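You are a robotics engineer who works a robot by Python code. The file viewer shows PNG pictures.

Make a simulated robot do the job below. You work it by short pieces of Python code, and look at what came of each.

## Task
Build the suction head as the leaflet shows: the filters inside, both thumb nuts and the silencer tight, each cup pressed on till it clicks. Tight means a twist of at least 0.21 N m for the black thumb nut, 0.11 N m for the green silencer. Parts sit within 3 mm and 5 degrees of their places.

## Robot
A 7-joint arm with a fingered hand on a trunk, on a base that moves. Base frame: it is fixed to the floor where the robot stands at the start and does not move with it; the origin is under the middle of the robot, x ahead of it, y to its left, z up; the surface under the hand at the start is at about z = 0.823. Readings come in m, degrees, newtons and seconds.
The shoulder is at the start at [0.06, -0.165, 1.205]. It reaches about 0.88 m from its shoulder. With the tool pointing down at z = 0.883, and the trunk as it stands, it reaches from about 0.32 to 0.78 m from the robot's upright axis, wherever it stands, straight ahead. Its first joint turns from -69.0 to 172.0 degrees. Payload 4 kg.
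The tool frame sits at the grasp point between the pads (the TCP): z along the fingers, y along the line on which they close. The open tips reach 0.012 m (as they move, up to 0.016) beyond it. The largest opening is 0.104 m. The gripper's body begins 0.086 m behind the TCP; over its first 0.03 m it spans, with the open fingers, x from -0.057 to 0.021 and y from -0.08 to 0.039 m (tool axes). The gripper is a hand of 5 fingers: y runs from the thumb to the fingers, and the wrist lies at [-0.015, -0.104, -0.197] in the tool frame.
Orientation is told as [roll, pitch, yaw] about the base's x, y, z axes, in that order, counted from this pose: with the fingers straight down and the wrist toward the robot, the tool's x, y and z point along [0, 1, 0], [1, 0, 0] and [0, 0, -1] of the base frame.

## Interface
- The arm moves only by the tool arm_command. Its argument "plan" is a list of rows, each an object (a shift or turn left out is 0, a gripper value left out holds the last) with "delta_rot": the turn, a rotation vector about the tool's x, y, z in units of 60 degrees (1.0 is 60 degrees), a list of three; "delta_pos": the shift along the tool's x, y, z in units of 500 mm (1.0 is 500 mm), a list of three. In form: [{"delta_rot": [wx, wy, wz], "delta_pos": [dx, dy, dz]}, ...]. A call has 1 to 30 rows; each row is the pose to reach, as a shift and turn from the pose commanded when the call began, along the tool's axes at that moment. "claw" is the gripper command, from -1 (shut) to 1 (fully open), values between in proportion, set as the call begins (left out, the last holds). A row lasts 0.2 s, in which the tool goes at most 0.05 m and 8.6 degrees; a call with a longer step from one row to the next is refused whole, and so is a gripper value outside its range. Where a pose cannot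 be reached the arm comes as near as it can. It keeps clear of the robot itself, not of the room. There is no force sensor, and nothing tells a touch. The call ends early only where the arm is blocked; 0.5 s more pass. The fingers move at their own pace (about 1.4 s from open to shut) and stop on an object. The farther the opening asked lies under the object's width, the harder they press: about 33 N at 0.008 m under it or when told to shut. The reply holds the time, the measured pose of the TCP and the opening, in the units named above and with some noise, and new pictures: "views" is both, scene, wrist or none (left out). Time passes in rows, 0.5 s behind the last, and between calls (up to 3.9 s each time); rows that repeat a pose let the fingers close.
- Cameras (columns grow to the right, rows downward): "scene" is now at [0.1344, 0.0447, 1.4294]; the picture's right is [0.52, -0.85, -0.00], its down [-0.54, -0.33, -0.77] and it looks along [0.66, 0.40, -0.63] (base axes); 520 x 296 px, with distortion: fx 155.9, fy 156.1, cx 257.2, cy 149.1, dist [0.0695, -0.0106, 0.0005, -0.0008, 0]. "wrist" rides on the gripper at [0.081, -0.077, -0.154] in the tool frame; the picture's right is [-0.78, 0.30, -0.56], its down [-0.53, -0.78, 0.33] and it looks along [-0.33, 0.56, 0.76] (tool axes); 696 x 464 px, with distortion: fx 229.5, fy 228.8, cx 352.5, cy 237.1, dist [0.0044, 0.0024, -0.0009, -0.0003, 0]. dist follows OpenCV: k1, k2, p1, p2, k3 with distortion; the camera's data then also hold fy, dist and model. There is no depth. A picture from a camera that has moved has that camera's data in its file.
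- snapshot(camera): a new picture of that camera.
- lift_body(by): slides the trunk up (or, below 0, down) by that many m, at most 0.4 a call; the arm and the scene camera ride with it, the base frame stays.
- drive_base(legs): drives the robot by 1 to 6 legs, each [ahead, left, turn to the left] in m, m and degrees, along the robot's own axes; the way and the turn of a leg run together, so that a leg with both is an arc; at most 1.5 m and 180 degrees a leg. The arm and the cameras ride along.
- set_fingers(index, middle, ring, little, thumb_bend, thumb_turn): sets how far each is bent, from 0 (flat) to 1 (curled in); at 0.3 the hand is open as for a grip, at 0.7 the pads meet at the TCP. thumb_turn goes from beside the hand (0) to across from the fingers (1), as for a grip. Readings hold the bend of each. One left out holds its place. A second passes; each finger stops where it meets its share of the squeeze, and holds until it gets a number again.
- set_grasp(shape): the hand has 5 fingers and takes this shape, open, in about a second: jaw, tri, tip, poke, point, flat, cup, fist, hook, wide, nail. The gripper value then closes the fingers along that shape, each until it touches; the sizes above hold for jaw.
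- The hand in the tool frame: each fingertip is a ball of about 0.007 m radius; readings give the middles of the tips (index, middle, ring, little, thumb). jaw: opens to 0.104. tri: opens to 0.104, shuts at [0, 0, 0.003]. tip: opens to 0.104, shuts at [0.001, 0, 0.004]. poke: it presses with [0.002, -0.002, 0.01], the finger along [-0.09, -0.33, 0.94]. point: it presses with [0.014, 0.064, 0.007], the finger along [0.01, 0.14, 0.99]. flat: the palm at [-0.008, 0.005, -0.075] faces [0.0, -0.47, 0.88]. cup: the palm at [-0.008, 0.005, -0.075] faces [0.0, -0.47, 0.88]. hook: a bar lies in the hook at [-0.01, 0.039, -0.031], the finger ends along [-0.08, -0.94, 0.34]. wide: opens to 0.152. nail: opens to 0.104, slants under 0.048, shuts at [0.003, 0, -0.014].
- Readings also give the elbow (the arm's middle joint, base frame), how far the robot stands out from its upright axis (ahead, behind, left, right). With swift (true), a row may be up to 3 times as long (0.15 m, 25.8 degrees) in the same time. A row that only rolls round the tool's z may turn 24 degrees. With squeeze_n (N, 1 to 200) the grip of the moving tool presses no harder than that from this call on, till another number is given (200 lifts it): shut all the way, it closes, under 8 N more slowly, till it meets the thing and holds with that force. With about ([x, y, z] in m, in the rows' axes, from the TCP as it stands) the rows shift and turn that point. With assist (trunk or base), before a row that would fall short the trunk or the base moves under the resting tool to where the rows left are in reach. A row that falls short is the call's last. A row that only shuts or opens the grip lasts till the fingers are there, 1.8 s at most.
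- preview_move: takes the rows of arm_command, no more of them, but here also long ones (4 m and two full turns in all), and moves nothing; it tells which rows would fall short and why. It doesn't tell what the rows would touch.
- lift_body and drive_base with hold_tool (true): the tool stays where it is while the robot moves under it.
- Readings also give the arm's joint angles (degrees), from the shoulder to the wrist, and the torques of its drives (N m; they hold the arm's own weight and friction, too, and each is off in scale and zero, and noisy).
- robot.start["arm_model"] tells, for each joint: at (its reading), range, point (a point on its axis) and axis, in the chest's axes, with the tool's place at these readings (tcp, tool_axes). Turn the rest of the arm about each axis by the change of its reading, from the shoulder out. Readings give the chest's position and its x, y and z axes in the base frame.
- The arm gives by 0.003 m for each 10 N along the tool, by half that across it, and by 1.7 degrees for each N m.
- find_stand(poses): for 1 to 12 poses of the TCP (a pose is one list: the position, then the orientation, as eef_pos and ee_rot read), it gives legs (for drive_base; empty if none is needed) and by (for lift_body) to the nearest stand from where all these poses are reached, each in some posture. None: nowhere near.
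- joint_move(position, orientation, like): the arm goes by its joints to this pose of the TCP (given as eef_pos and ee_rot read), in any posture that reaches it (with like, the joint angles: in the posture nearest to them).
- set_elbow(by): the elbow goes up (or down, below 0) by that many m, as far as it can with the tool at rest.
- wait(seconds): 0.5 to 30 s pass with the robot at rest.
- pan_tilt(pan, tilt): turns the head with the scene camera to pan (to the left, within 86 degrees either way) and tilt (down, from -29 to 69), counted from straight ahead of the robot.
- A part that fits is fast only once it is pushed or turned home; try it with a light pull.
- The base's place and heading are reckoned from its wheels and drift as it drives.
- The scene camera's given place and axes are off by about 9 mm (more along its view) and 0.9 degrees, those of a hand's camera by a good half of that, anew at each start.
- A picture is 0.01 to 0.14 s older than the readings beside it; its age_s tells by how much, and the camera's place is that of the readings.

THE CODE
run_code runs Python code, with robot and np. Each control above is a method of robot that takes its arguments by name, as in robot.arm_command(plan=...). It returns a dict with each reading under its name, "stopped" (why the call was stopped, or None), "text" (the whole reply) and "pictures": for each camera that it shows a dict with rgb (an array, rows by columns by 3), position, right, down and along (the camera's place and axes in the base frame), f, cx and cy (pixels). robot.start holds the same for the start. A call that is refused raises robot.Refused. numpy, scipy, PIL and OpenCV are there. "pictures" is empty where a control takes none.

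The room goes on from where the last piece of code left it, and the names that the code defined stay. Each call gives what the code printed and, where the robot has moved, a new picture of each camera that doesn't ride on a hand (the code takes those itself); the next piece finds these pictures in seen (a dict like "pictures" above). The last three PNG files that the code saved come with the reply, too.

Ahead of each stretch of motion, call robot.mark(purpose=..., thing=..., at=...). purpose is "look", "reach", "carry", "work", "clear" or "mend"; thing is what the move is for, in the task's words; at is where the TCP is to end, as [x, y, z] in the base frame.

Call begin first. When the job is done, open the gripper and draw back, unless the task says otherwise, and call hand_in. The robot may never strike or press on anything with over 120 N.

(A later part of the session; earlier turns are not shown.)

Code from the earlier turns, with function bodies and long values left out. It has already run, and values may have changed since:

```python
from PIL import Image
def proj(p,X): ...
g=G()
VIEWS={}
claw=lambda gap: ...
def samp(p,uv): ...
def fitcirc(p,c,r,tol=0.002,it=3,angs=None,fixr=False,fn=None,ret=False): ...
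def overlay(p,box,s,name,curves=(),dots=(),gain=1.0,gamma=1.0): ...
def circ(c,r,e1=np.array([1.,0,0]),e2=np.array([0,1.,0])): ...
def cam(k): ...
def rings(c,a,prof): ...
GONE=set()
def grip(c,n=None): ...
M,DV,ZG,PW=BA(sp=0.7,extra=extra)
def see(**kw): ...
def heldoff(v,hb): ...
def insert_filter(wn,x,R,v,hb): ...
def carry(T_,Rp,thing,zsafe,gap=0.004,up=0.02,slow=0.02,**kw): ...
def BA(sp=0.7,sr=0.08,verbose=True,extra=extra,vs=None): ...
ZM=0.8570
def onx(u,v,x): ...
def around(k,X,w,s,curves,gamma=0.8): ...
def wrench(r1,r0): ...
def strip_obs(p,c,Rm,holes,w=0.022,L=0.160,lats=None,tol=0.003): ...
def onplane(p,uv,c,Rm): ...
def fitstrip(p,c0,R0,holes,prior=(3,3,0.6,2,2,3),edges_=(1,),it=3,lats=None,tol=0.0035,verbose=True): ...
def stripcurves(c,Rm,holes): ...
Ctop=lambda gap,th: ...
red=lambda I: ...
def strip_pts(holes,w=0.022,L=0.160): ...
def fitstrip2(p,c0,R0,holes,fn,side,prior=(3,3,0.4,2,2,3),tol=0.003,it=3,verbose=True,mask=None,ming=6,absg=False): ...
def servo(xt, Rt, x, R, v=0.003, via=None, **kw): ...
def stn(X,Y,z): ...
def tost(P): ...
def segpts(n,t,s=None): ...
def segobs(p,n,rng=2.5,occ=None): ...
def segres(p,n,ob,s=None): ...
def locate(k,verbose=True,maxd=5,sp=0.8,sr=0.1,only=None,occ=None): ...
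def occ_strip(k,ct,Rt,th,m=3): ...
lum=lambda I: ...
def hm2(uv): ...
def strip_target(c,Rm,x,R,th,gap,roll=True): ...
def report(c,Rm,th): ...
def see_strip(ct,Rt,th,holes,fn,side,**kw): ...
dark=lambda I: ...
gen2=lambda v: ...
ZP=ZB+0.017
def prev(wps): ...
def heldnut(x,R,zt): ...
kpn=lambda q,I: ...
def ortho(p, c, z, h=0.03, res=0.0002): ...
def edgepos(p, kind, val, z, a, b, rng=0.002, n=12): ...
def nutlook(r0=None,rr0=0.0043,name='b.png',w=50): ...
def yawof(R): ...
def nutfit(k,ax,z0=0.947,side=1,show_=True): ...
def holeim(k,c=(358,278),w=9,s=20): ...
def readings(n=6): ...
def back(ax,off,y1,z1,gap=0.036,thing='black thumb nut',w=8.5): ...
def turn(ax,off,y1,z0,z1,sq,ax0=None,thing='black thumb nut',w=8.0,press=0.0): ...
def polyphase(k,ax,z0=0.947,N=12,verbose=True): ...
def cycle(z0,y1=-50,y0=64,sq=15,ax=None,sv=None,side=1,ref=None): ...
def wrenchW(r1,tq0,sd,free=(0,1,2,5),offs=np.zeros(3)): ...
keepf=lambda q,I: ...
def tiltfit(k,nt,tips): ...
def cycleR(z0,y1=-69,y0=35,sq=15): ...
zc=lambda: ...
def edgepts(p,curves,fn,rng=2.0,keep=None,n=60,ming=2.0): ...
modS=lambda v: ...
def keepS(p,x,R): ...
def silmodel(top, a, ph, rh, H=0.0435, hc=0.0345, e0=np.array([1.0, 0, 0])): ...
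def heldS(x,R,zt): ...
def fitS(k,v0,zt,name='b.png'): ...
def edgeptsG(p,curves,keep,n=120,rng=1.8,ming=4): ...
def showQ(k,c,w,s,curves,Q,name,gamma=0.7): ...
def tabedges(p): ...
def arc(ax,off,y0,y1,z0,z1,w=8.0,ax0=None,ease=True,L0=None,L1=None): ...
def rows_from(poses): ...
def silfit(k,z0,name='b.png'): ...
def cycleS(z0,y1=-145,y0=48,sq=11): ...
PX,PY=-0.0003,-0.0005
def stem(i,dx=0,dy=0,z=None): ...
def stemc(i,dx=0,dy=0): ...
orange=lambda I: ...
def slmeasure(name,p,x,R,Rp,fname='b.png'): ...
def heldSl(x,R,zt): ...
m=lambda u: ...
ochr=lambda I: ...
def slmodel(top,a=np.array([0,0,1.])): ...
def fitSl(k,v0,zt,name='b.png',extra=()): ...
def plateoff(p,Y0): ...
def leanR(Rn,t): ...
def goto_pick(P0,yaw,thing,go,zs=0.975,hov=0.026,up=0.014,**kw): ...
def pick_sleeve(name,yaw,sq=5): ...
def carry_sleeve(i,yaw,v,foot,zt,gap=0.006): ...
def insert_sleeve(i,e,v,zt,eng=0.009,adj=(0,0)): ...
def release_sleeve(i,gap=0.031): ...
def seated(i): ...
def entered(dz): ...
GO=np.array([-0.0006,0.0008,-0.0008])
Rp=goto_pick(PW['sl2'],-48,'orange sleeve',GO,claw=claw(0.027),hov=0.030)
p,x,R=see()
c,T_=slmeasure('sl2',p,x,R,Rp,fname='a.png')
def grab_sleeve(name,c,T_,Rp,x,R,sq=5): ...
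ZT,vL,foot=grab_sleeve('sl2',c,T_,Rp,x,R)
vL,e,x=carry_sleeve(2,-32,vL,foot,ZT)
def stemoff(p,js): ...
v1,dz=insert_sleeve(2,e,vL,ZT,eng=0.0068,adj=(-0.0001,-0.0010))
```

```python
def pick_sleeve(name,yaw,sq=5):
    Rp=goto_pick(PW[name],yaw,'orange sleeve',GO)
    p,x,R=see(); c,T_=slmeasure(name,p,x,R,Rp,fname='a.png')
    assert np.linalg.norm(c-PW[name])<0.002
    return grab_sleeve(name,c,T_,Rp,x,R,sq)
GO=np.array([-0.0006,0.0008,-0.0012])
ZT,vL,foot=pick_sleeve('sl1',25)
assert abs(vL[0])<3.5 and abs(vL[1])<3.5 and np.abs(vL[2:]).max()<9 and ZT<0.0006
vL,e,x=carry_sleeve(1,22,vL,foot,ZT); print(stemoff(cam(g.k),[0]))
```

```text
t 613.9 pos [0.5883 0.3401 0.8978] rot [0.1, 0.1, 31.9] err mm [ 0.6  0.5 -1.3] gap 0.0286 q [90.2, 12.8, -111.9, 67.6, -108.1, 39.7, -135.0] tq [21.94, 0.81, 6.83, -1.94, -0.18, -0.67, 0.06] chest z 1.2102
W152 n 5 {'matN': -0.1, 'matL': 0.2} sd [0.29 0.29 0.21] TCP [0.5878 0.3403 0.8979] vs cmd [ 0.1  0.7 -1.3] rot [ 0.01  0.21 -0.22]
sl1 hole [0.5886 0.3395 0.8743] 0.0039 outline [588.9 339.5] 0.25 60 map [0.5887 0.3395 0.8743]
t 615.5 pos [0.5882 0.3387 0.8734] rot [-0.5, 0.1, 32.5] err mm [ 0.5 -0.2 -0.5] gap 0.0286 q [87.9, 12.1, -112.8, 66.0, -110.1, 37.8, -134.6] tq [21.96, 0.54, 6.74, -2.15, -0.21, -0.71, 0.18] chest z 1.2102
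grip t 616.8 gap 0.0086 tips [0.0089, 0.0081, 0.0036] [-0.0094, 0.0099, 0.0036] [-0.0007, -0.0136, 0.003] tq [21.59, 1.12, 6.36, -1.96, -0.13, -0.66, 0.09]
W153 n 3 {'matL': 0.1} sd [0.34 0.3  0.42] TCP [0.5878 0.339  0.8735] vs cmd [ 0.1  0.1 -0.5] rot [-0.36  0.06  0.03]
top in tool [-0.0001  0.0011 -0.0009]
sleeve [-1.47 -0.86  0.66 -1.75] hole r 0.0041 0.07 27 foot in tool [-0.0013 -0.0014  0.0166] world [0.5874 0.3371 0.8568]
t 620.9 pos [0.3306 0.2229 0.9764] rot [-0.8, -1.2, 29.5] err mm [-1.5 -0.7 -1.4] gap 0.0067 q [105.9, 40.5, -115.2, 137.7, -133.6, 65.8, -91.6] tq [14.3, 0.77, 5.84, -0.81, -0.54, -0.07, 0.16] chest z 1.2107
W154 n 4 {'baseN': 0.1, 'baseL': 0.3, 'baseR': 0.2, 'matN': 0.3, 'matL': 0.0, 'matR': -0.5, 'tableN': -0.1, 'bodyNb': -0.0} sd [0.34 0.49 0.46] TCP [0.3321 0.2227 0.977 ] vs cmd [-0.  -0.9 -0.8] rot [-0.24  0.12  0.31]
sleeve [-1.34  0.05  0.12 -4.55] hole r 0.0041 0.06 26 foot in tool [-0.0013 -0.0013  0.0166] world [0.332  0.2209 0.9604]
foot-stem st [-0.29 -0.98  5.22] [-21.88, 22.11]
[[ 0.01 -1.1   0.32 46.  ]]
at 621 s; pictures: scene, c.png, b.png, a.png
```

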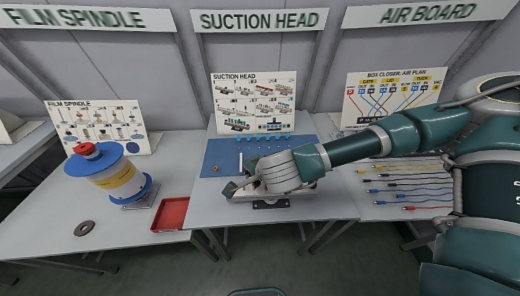

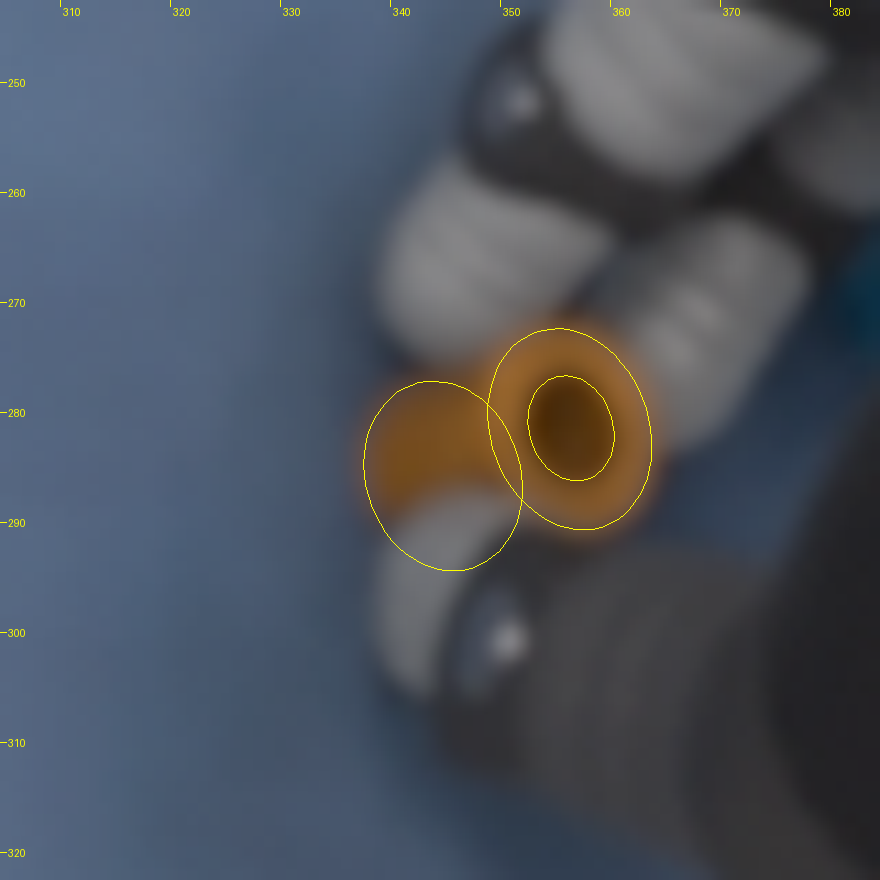

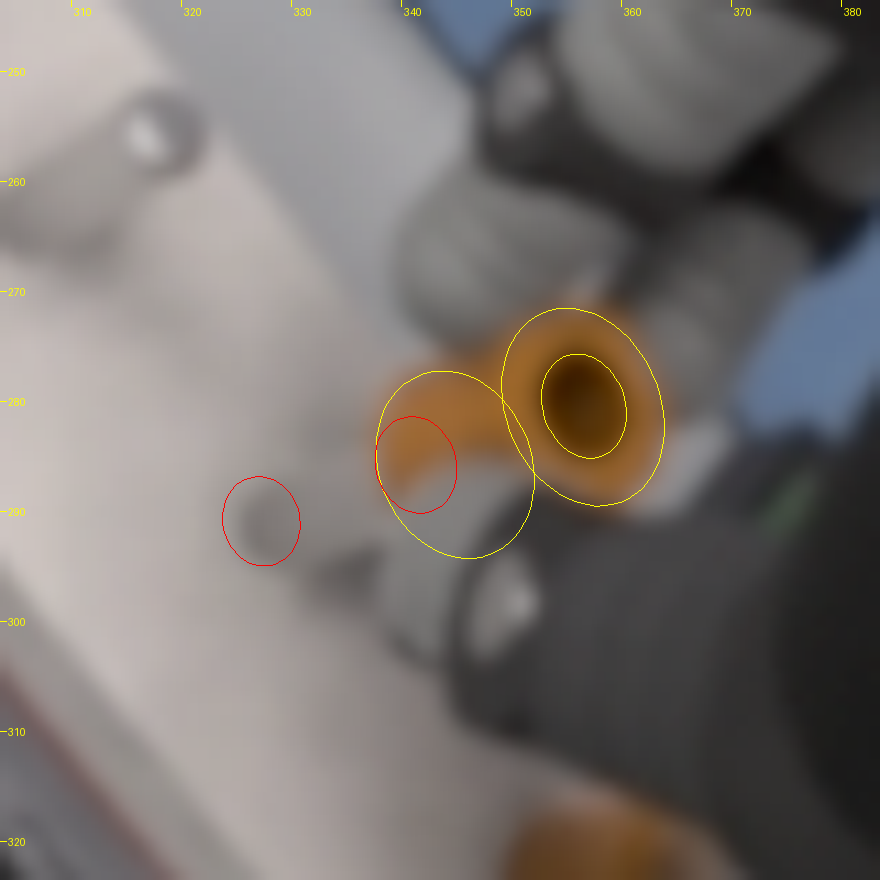

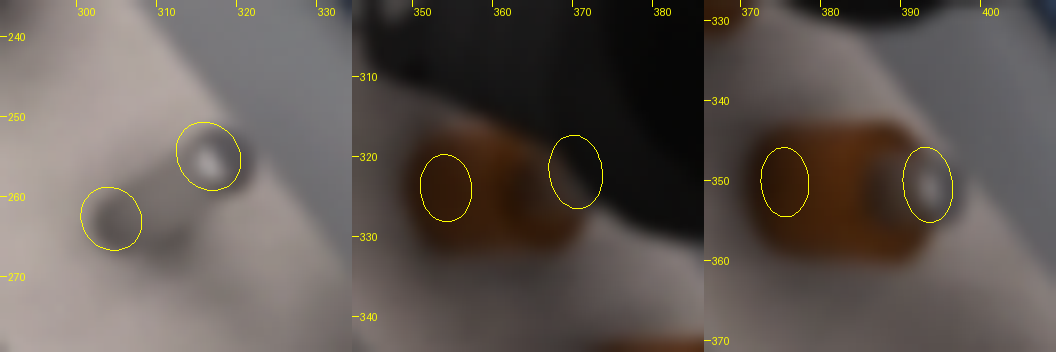

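```python
v1,dz=insert_sleeve(1,e,vL,ZT,eng=0.0068,adj=(0.0003,-0.0011))
print(entered(dz))
if entered(dz): release_sleeve(1,gap=0.029); ok=seated(1)
```

```text
t 622.5 pos [0.3328 0.2238 0.9667] rot [-0.8, -1.2, 29.5] err mm [0.1 0.2 0.9] gap 0.0057 q [104.2, 40.1, -115.9, 137.2, -135.8, 65.7, -91.0] tq [14.12, -0.38, 6.03, -0.71, -0.57, -0.17, 0.14] chest z 1.2107
W155 n 4 {'baseN': 0.1, 'baseL': 0.4, 'baseR': 0.0, 'matN': 0.2, 'matL': -0.0, 'matR': -0.8, 'tableN': -0.2, 'bodyNb': -0.1} sd [0.31 0.56 0.38] TCP [0.3324 0.2232 0.9671] vs cmd [-0.3 -0.4  1.3] rot [-0.34  0.15  0.29]
sleeve [ -2.07   0.72   2.53 -12.52] hole r 0.0041 0.12 19 foot in tool [-0.0013 -0.0031  0.0166] world [0.3308 0.2205 0.9504]
foot-stem st [-1.6 -1.2 -4.8] dz 2.0 [ 0.14 -4.37  0.81  0.77  0.1   0.35] [0.0076, 0.005, 0.0041] [-0.0085, 0.0088, 0.0026] [0.0002, -0.0111, 0.0029]
False
at 623 s; pictures: scene, b.png
```

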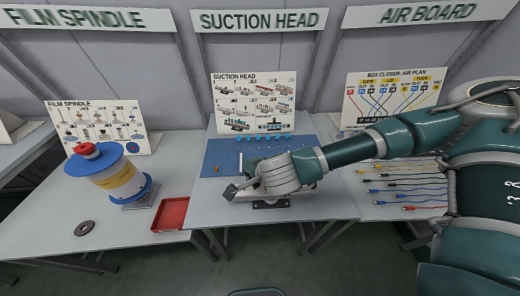

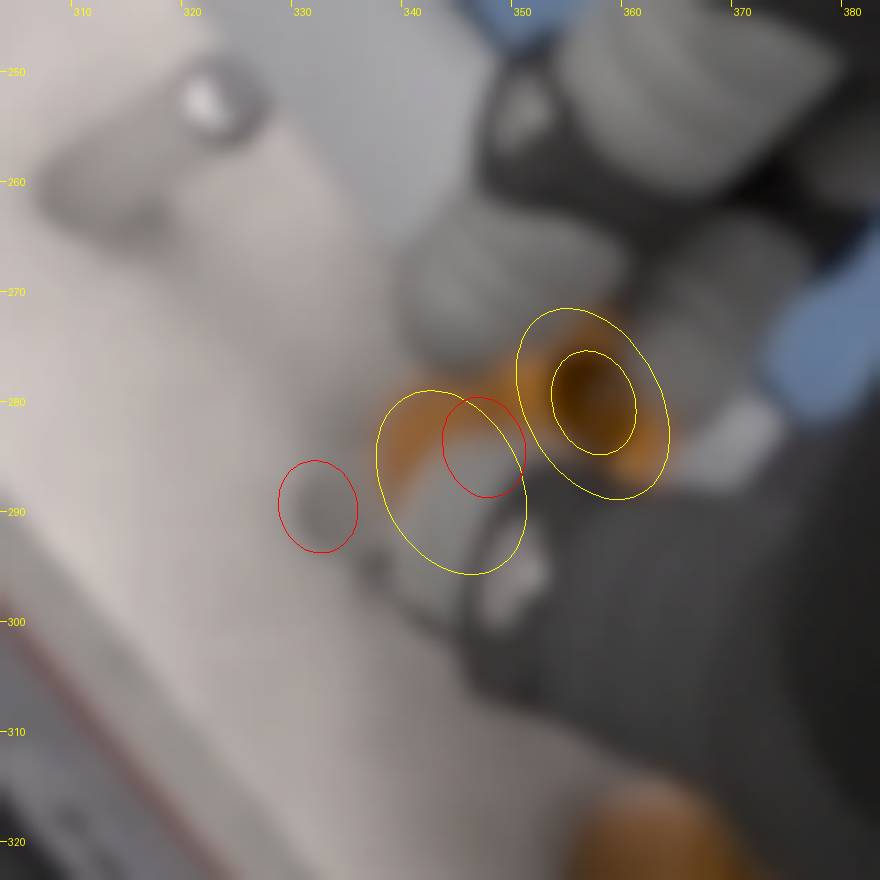

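```python
release_sleeve(1,gap=0.029); ok=seated(1); print(stemoff(cam(g.k),[0]))
```

```text
grip t 624.0 gap 0.0291 tips [0.0076, 0.0211, 0.0043] [-0.0096, 0.0211, 0.0036] [0.0003, -0.0226, 0.0035] tq [14.81, 0.65, 6.05, -0.5, -0.45, -0.16, 0.07]
W156 n 4 {'baseN': -0.2, 'baseL': 0.5, 'baseR': 0.2, 'matN': 0.1, 'matL': -0.1, 'matR': -0.6, 'tableN': 1.4, 'bodyNb': -0.2} sd [0.32 0.59 0.43] TCP [0.3327 0.2233 0.9666] vs cmd [-0.  -0.3  0.8] rot [-0.3   0.09  0.34]
seated offset [ 1.7 -1.9] 0.12 33
[[ 0.76 -1.16  0.31 45.  ]]
at 624 s; pictures: scene, a.png
```

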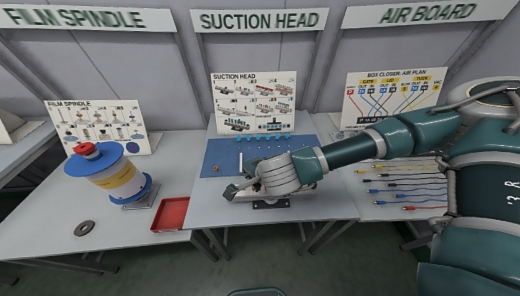

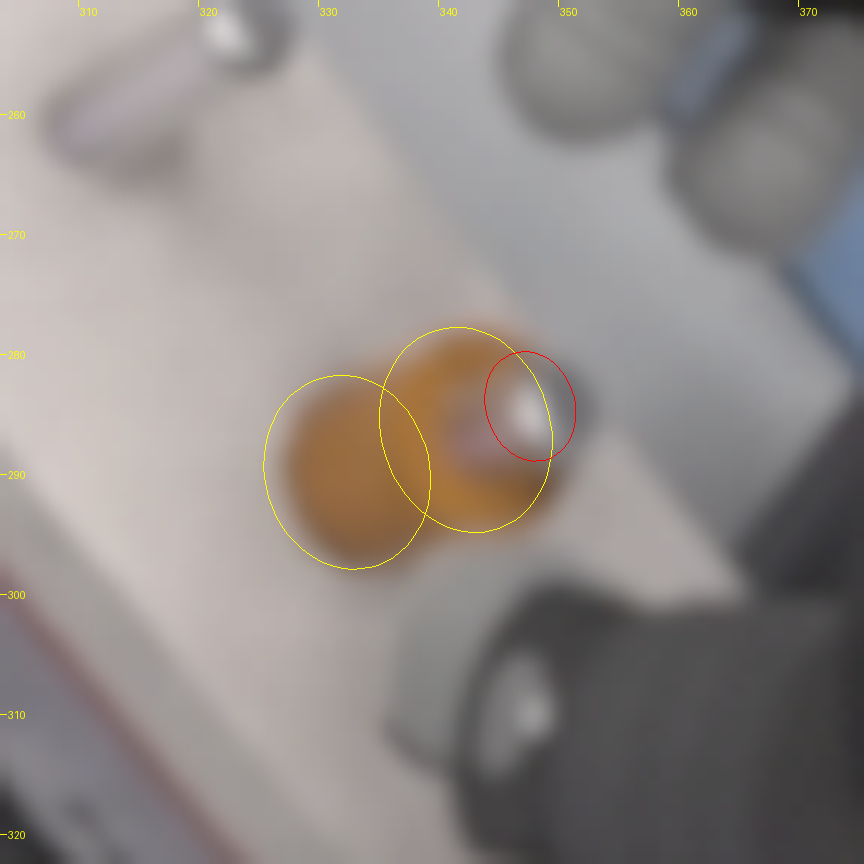

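```python
ZT,vL,foot=pick_sleeve('sl6',20)
assert abs(vL[0])<3.5 and abs(vL[1])<3.5 and np.abs(vL[2:]).max()<9 and ZT<0.0006
vL,e,x=carry_sleeve(0,18,vL,foot,ZT)
p=cam(g.k); print(edgepos(p,'X',0.1594,ZP,-0.019,0.019,n=8).round(4))
o=fitcirc(p,np.r_[stn(PX,PY+0.142,0)[:2],0.9438],0.0034,tol=0.0018); print('left stud',(tost(o[0])-tost(stn(PX,PY+0.142,0)))[:2]*1e3,o[1:])
overlay(p,(270,200,420,360),7,'a.png',[(c_,'red') for j in (0,1,2) for c_ in stemc(j)]+[circ(np.r_[stn(PX,PY+0.142,0)[:2],0.9438],0.0034)],gamma=0.9)
```

```text
t 627.2 pos [0.4502 0.4004 0.8978] rot [-0.2, 0.1, 27.5] err mm [-2.   0.4 -1.4] gap 0.0292 q [92.9, 8.5, -112.7, 91.4, -127.6, 55.7, -98.4] tq [20.03, 1.46, 7.28, -1.39, -0.4, -0.24, 0.1] chest z 1.2093
W157 n 2 {'matN': 0.0, 'matL': 0.3} sd [0.38 0.39 0.58] TCP [0.4511 0.4012 0.8979] vs cmd [-1.1  1.2 -1.3] rot [-0.32  0.13  0.21]
sl6 hole [0.4532 0.3997 0.8744] 0.004 outline [453.5 399.7] 0.22 60 map [0.4532 0.3999 0.8744]
t 628.8 pos [0.4525 0.398  0.8734] rot [-0.1, 0.3, 26.9] err mm [-1.  -0.7 -0.7] gap 0.0292 q [90.3, 8.1, -114.0, 89.8, -130.4, 54.6, -96.9] tq [18.89, 1.41, 7.29, -1.23, -0.43, -0.33, 0.09] chest z 1.2093
grip t 630.3 gap 0.0094 tips [0.0097, 0.0133, 0.0037] [-0.0089, 0.0103, 0.0034] [0.0004, -0.0129, 0.0037] tq [18.86, 0.61, 7.11, -1.36, -0.42, -0.23, 0.15]
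W158 n 1 {'matN': 0.0, 'matL': 0.1} sd [0.39 0.43 0.68] TCP [0.4528 0.3983 0.8736] vs cmd [-0.6 -0.4 -0.4] rot [-0.52  0.33 -0.06]
top in tool [ 0.001   0.0011 -0.0008]
sleeve [ 1.04  1.17  1.39 -2.22] hole r 0.0040 0.12 29 foot in tool [0.0015 0.0005 0.0167] world [0.4525 0.3998 0.8569]
t 633.7 pos [0.3269 0.258  0.9792] rot [-1.5, -1.5, 25.3] err mm [-0.1  1.8  1.3] gap 0.009 q [105.4, 31.3, -112.6, 135.4, -131.6, 72.3, -83.2] tq [14.97, 0.44, 5.89, -0.9, -0.54, 0.15, 0.06] chest z 1.2101
W159 n 2 {'baseN': -0.0, 'baseL': 0.9, 'baseR': 0.0, 'matN': 0.1, 'matL': -0.1, 'tableN': 0.1, 'bodyNb': 0.0} sd [0.37 0.69 0.52] TCP [0.3266 0.2561 0.9792] vs cmd [-0.4 -0.1  1.3] rot [-0.32  0.25  0.13]
sleeve [ 0.47  2.15  3.5  -2.56] hole r 0.0041 0.05 31 foot in tool [0.0015 0.0014 0.0167] world [0.3277 0.2579 0.9625]
foot-stem st [0.07 0.24 7.29] [-21.93, 22.14]
[0.1576 0.1576 0.1575 0.1574 0.1575 0.1578 0.1579 0.1578]
left stud [ 0.3074 -0.8734] (np.float64(0.0030388803861717485), np.float64(0.028437987192462405), 48)
at 634 s; pictures: scene, c.png, b.png, a.png
```

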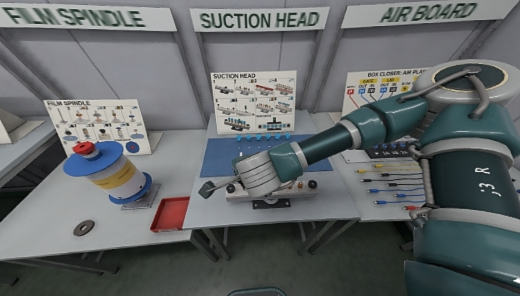

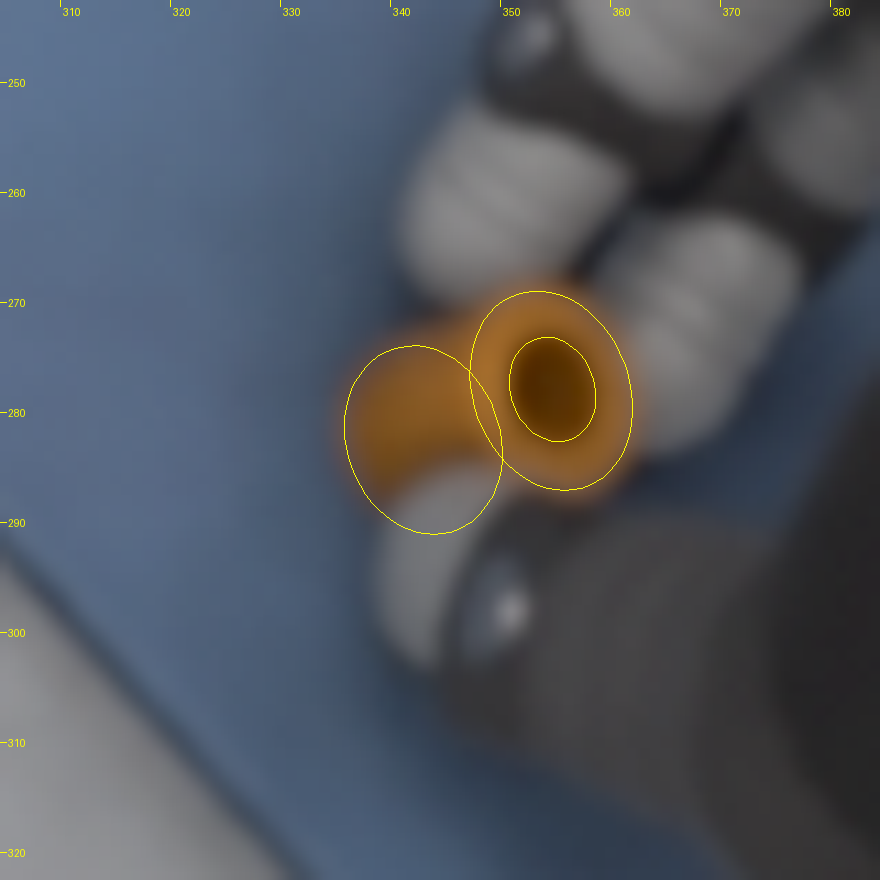

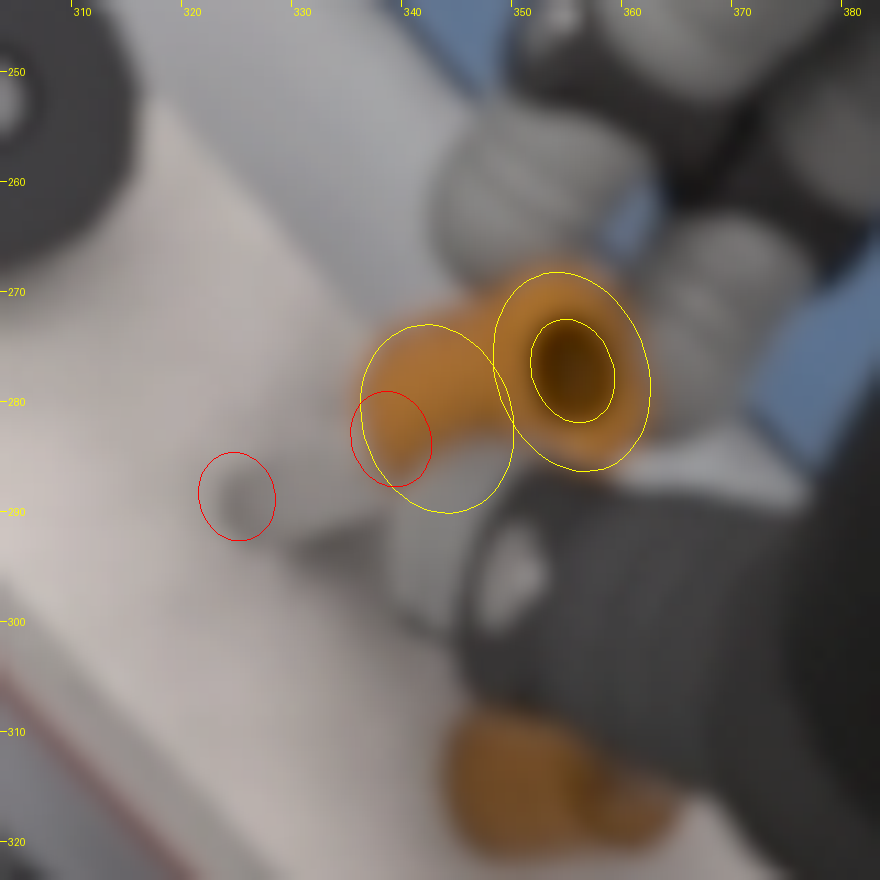

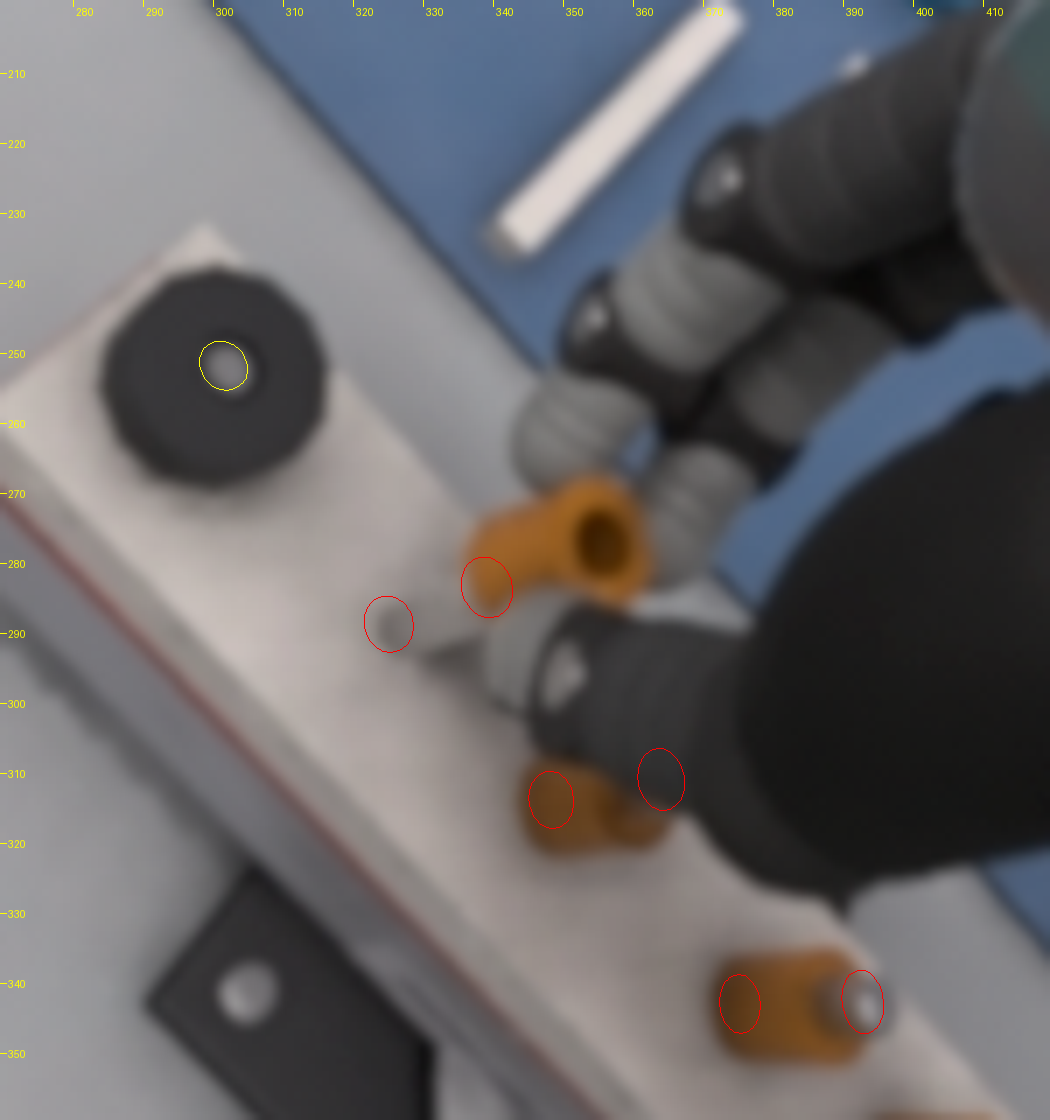

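```python
v1,dz=insert_sleeve(0,e,vL,ZT,eng=0.0068,adj=(0.0004,-0.0012))
print(entered(dz))
if entered(dz): release_sleeve(0,gap=0.040); ok=seated(0)
```

```text
t 635.6 pos [0.3264 0.2559 0.9646] rot [-1.4, -1.8, 25.3] err mm [-1.1  1.1  0.8] gap 0.0064 q [103.7, 31.0, -114.9, 135.3, -135.6, 72.0, -81.6] tq [14.71, 0.65, 5.63, -0.58, -0.48, -0.17, 0.16] chest z 1.211
W160 n 3 {'baseN': 0.0, 'baseL': 0.9, 'baseR': -0.1, 'matN': 0.2, 'matL': -0.1, 'tableN': -0.0, 'bodyNb': -0.1} sd [0.34 0.69 0.52] TCP [0.3273 0.2538 0.9644] vs cmd [-0.3 -1.   0.6] rot [-0.21  0.05  0.15]
sleeve [  0.76   4.08   5.49 -12.76] hole r 0.0041 0.1 34 foot in tool [0.0024 0.0002 0.0167] world [0.327  0.2559 0.9477]
foot-stem st [-0.9 -1.6 -7.5] dz -0.6 [ 0.28  1.62  0.65 -0.54 -0.03 -0.28] [0.0073, 0.0124, 0.0033] [-0.0088, 0.0072, 0.004] [-0.0002, -0.0086, 0.0024]
True
grip t 637.2 gap 0.0415 tips [0.0083, 0.0268, 0.004] [-0.0089, 0.0268, 0.004] [0.0, -0.028, 0.0017] tq [15.29, 1.09, 5.9, -0.63, -0.49, 0.04, 0.08]
W161 n 2 {'baseN': 0.1, 'baseL': 0.9, 'baseR': -0.1, 'matN': 0.1, 'matL': -0.1, 'tableN': -0.0, 'bodyNb': -0.1} sd [0.36 0.7  0.53] TCP [0.3273 0.2538 0.9643] vs cmd [-0.3 -1.   0.5] rot [-0.18  0.04  0.14]
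seated offset [ 1.3 -2.8] 0.28 36
at 637 s; pictures: scene, b.png, a.png
```

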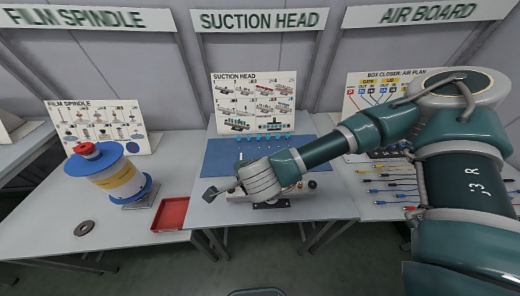

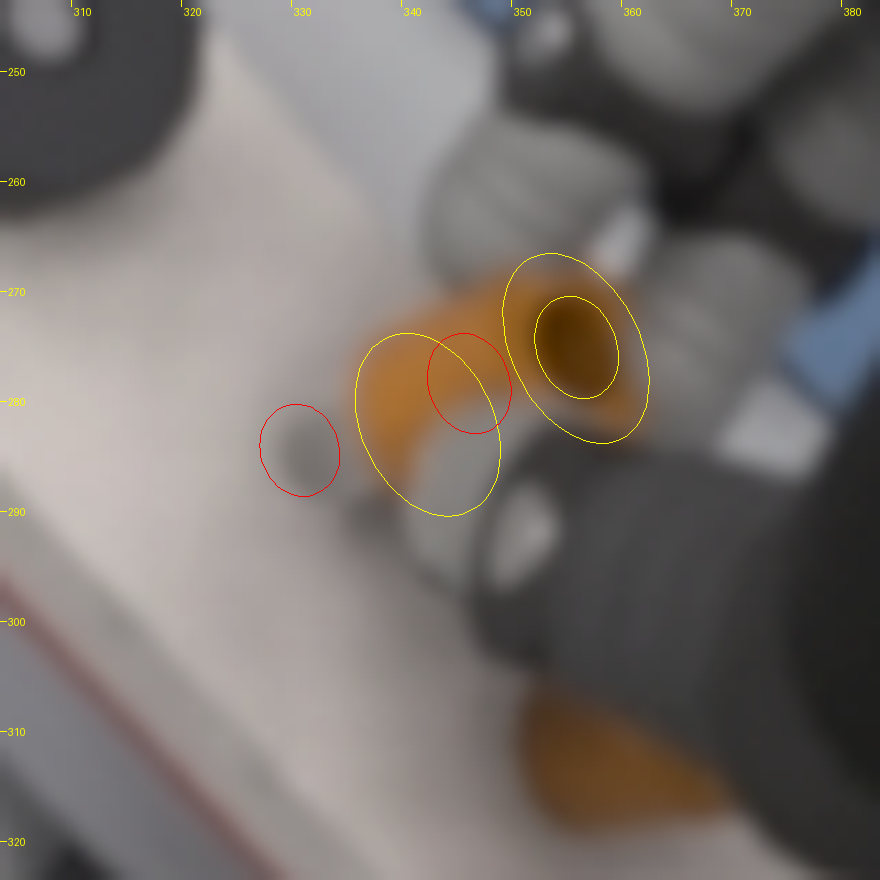

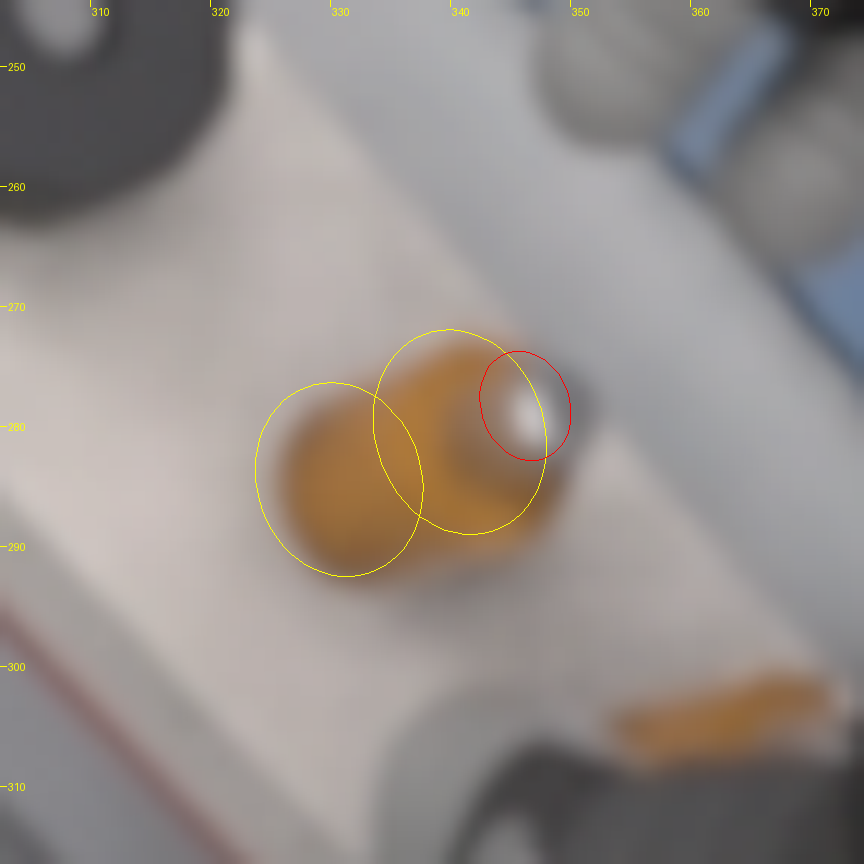

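```python
cand=[]
for k in VIEWS:
    if not k.startswith('W') or k not in DV: continue
    p=cam(k)
    for n in range(1,7):
        X=PW['cup%d'%n]-[0,0,0.014]; d=X-p['position']; L=np.linalg.norm(d)
        if d@p['along']<0.05: continue
        uv=proj(p,X)
        if not(30<uv[0,0]<666 and 30<uv[0,1]<434) or hm2(uv+np.array([[0,0],[14,0],[-14,0],[0,14],[0,-14]])).any(): continue
        size=np.linalg.norm(proj(p,X+[0,0,0.014])-proj(p,X-[0,0,0.014])); el=np.degrees(np.arcsin(-d[2]/L))
        cand.append((round(size,1),round(el),k,n))
cand.sort(reverse=True); print(cand[:25])
sel=[];
for c_ in cand:
    if all(abs(int(c_[2][1:])-int(s_[2][1:]))>3 for s_ in sel): sel.append(c_)
    if len(sel)==6: break
ims=[around(k,PW['cup%d'%n]-[0,0,0.014],30,8,[],gamma=0.7) for _,_,k,n in sel]; print(sel)
W=Image.new('RGB',(1440,960))
for a,im in enumerate(ims): W.paste(im,(480*(a%3),480*(a//3)))
W.save('a.png')
```

```text
[(np.float64(47.5), 47, 'W138', 4), (np.float64(39.6), 43, 'W131', 5), (np.float64(36.1), 53, 'W6', 6), (np.float64(36.1), 38, 'W11', 5), (np.float64(35.9), 38, 'W12', 5), (np.float64(35.6), 38, 'W109', 6), (np.float64(35.5), 39, 'W89', 5), (np.float64(35.3), 51, 'W137', 4), (np.float64(35.2), 38, 'W106', 6), (np.float64(35.1), 39, 'W104', 6), (np.float64(31.4), 38, 'W3', 3), (np.float64(30.5), 48, 'W130', 5), (np.float64(30.1), 69, 'W19', 5), (np.float64(29.8), 48, 'W138', 5), (np.float64(29.5), 69, 'W18', 5), (np.float64(29.3), 42, 'W131', 6), (np.float64(29.2), 36, 'W133', 2), (np.float64(27.6), 39, 'W11', 6), (np.float64(27.5), 39, 'W12', 6), (np.float64(27.5), 36, 'W4', 5), (np.float64(27.4), 69, 'W142', 4), (np.float64(27.4), 38, 'W89', 6), (np.float64(27.3), 38, 'W5', 5), (np.float64(26.9), 35, 'W20', 3), (np.float64(26.6), 63, 'W111', 4)]
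[(np.float64(47.5), 47, 'W138', 4), (np.float64(39.6), 43, 'W131', 5), (np.float64(36.1), 53, 'W6', 6), (np.float64(36.1), 38, 'W11', 5), (np.float64(35.6), 38, 'W109', 6), (np.float64(35.5), 39, 'W89', 5)]
at 637 s; pictures: a.png
```

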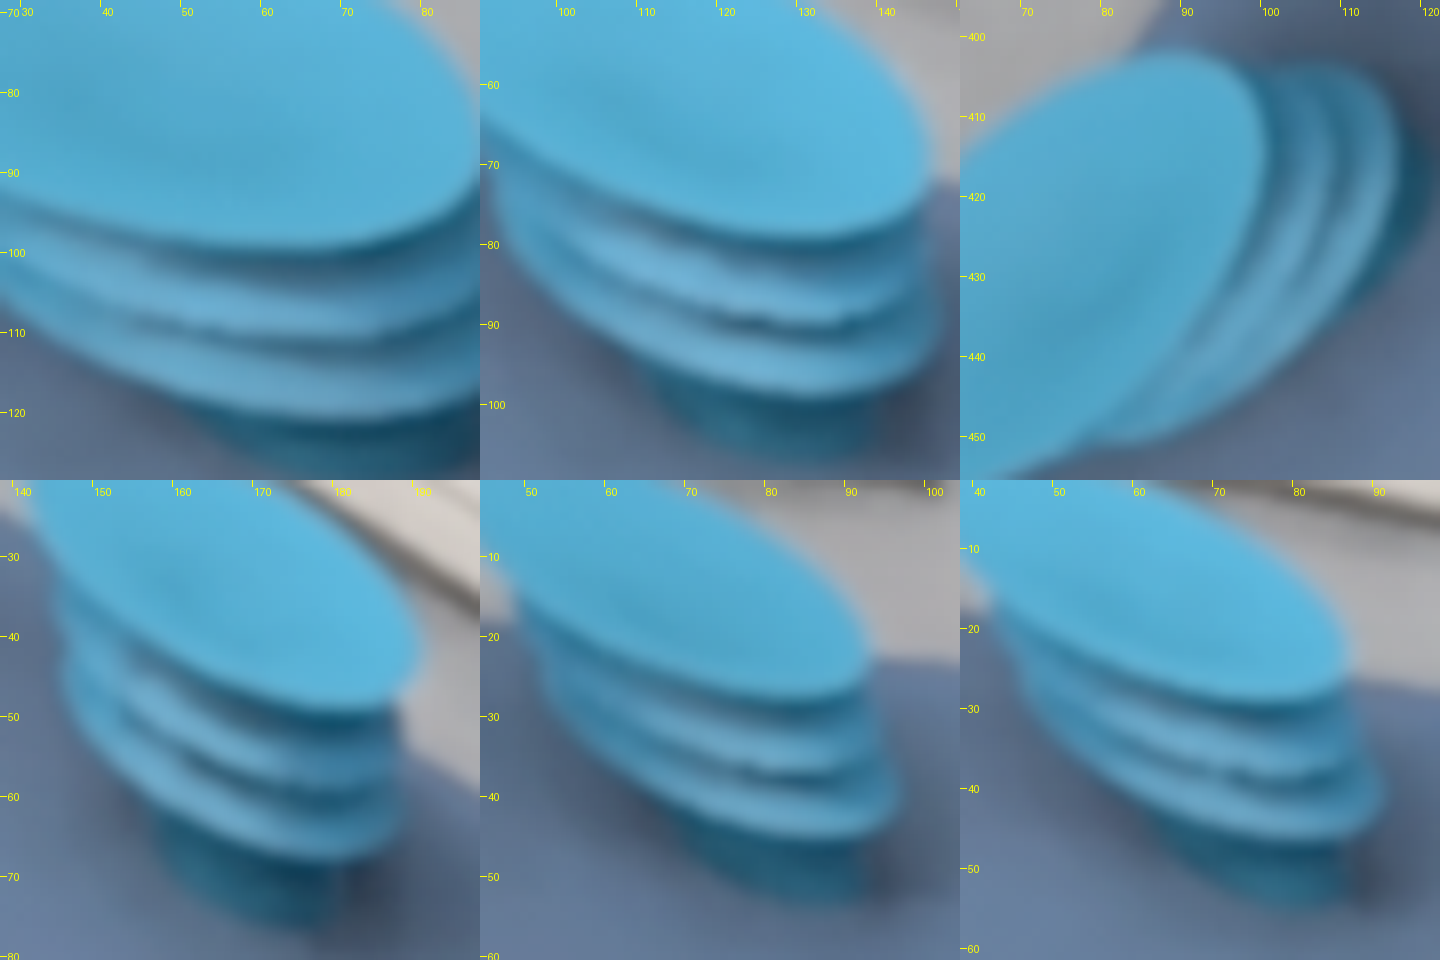

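```python
VS_=[('W138',4),('W131',5),('W6',6),('W11',5),('W109',6),('W89',5),('W130',5),('W133',2)]
def ringscore(h,r,span=75):
    sc=0;n=0
    for k,c_ in VS_:
        p=cam(k); c=np.r_[PW['cup%d'%c_][:2],ZM+h]; d=p['position']-c; a0=np.arctan2(d[1],d[0]); an=a0+np.radians(np.linspace(-span,span,31))
        D=np.c_[np.cos(an),np.sin(an),0*an]; u0=proj(p,c+(r-0.0003)*D); u1=proj(p,c+(r+0.0003)*D)
        ok=(u0[:,0]>2)&(u0[:,0]<693)&(u0[:,1]>2)&(u0[:,1]<461)
        I0=samp(p,u0[ok]); I1=samp(p,u1[ok]); sc+=np.sum((I0-I1)[:,1]-0.5*(I0-I1)[:,0]); n+=ok.sum()
    return sc/n
for k,_ in VS_:
    pass
_camc={}
_cam=cam
def cam(k):
    key=(k,tuple(np.round(DV.get(k,np.zeros(6)),6)))
    if key not in _camc: _camc[key]=_cam(k)
    return _camc[key]
hs=np.arange(-0.001,0.031,0.0005); rs=np.arange(0.005,0.0151,0.00025)
S=np.array([[ringscore(h,r) for r in rs] for h in hs])
from scipy.ndimage import maximum_filter
pk=np.argwhere((S==maximum_filter(S,5))&(S>1.0))
for a,b in pk: print('h %.1f r %.2f score %.1f'%(hs[a]*1e3,rs[b]*1e3,S[a,b]))
Image.fromarray(np.clip(128+S[::-1]*8,0,255).astype(np.uint8)).resize((410,1280//2),Image.NEAREST).save('a.png')
```

```text
h 12.5 r 12.50 score 12.8
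h 20.0 r 12.75 score 7.5
h 28.5 r 13.75 score 15.1
at 637 s; pictures: a.png
```

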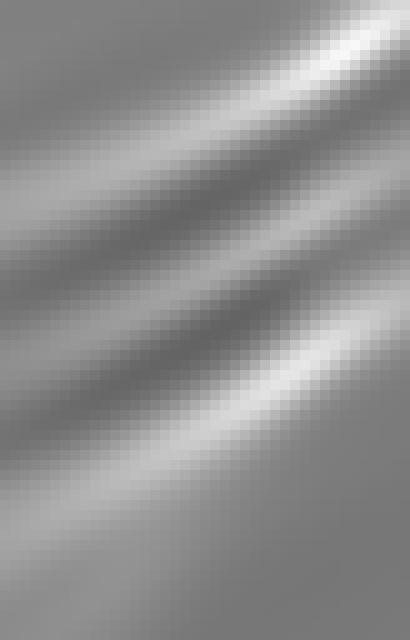

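```python
PROF=[(0,0.0075),(0.0125,0.0123),(0.0195,0.0120),(0.028,0.0135)]
ims=[around(k,PW['cup%d'%n]-[0,0,0.014],38,6,rings(np.r_[PW['cup%d'%n][:2],ZM],[0,0,1],PROF),gamma=0.6) for k,n in [('W131',5),('W11',5),('W109',6),('W130',5),('W133',2),('W147',2)]]
W=Image.new('RGB',(456*3,456*2))
for a,im in enumerate(ims): W.paste(im,(456*(a%3),456*(a//3)))
W.save('a.png')
Image.fromarray(cam('W147')['rgb']).crop((120,60,330,190)).resize((1470,910),Image.BICUBIC).save('b.png')
```

```text
at 637 s; pictures: a.png, b.png
```

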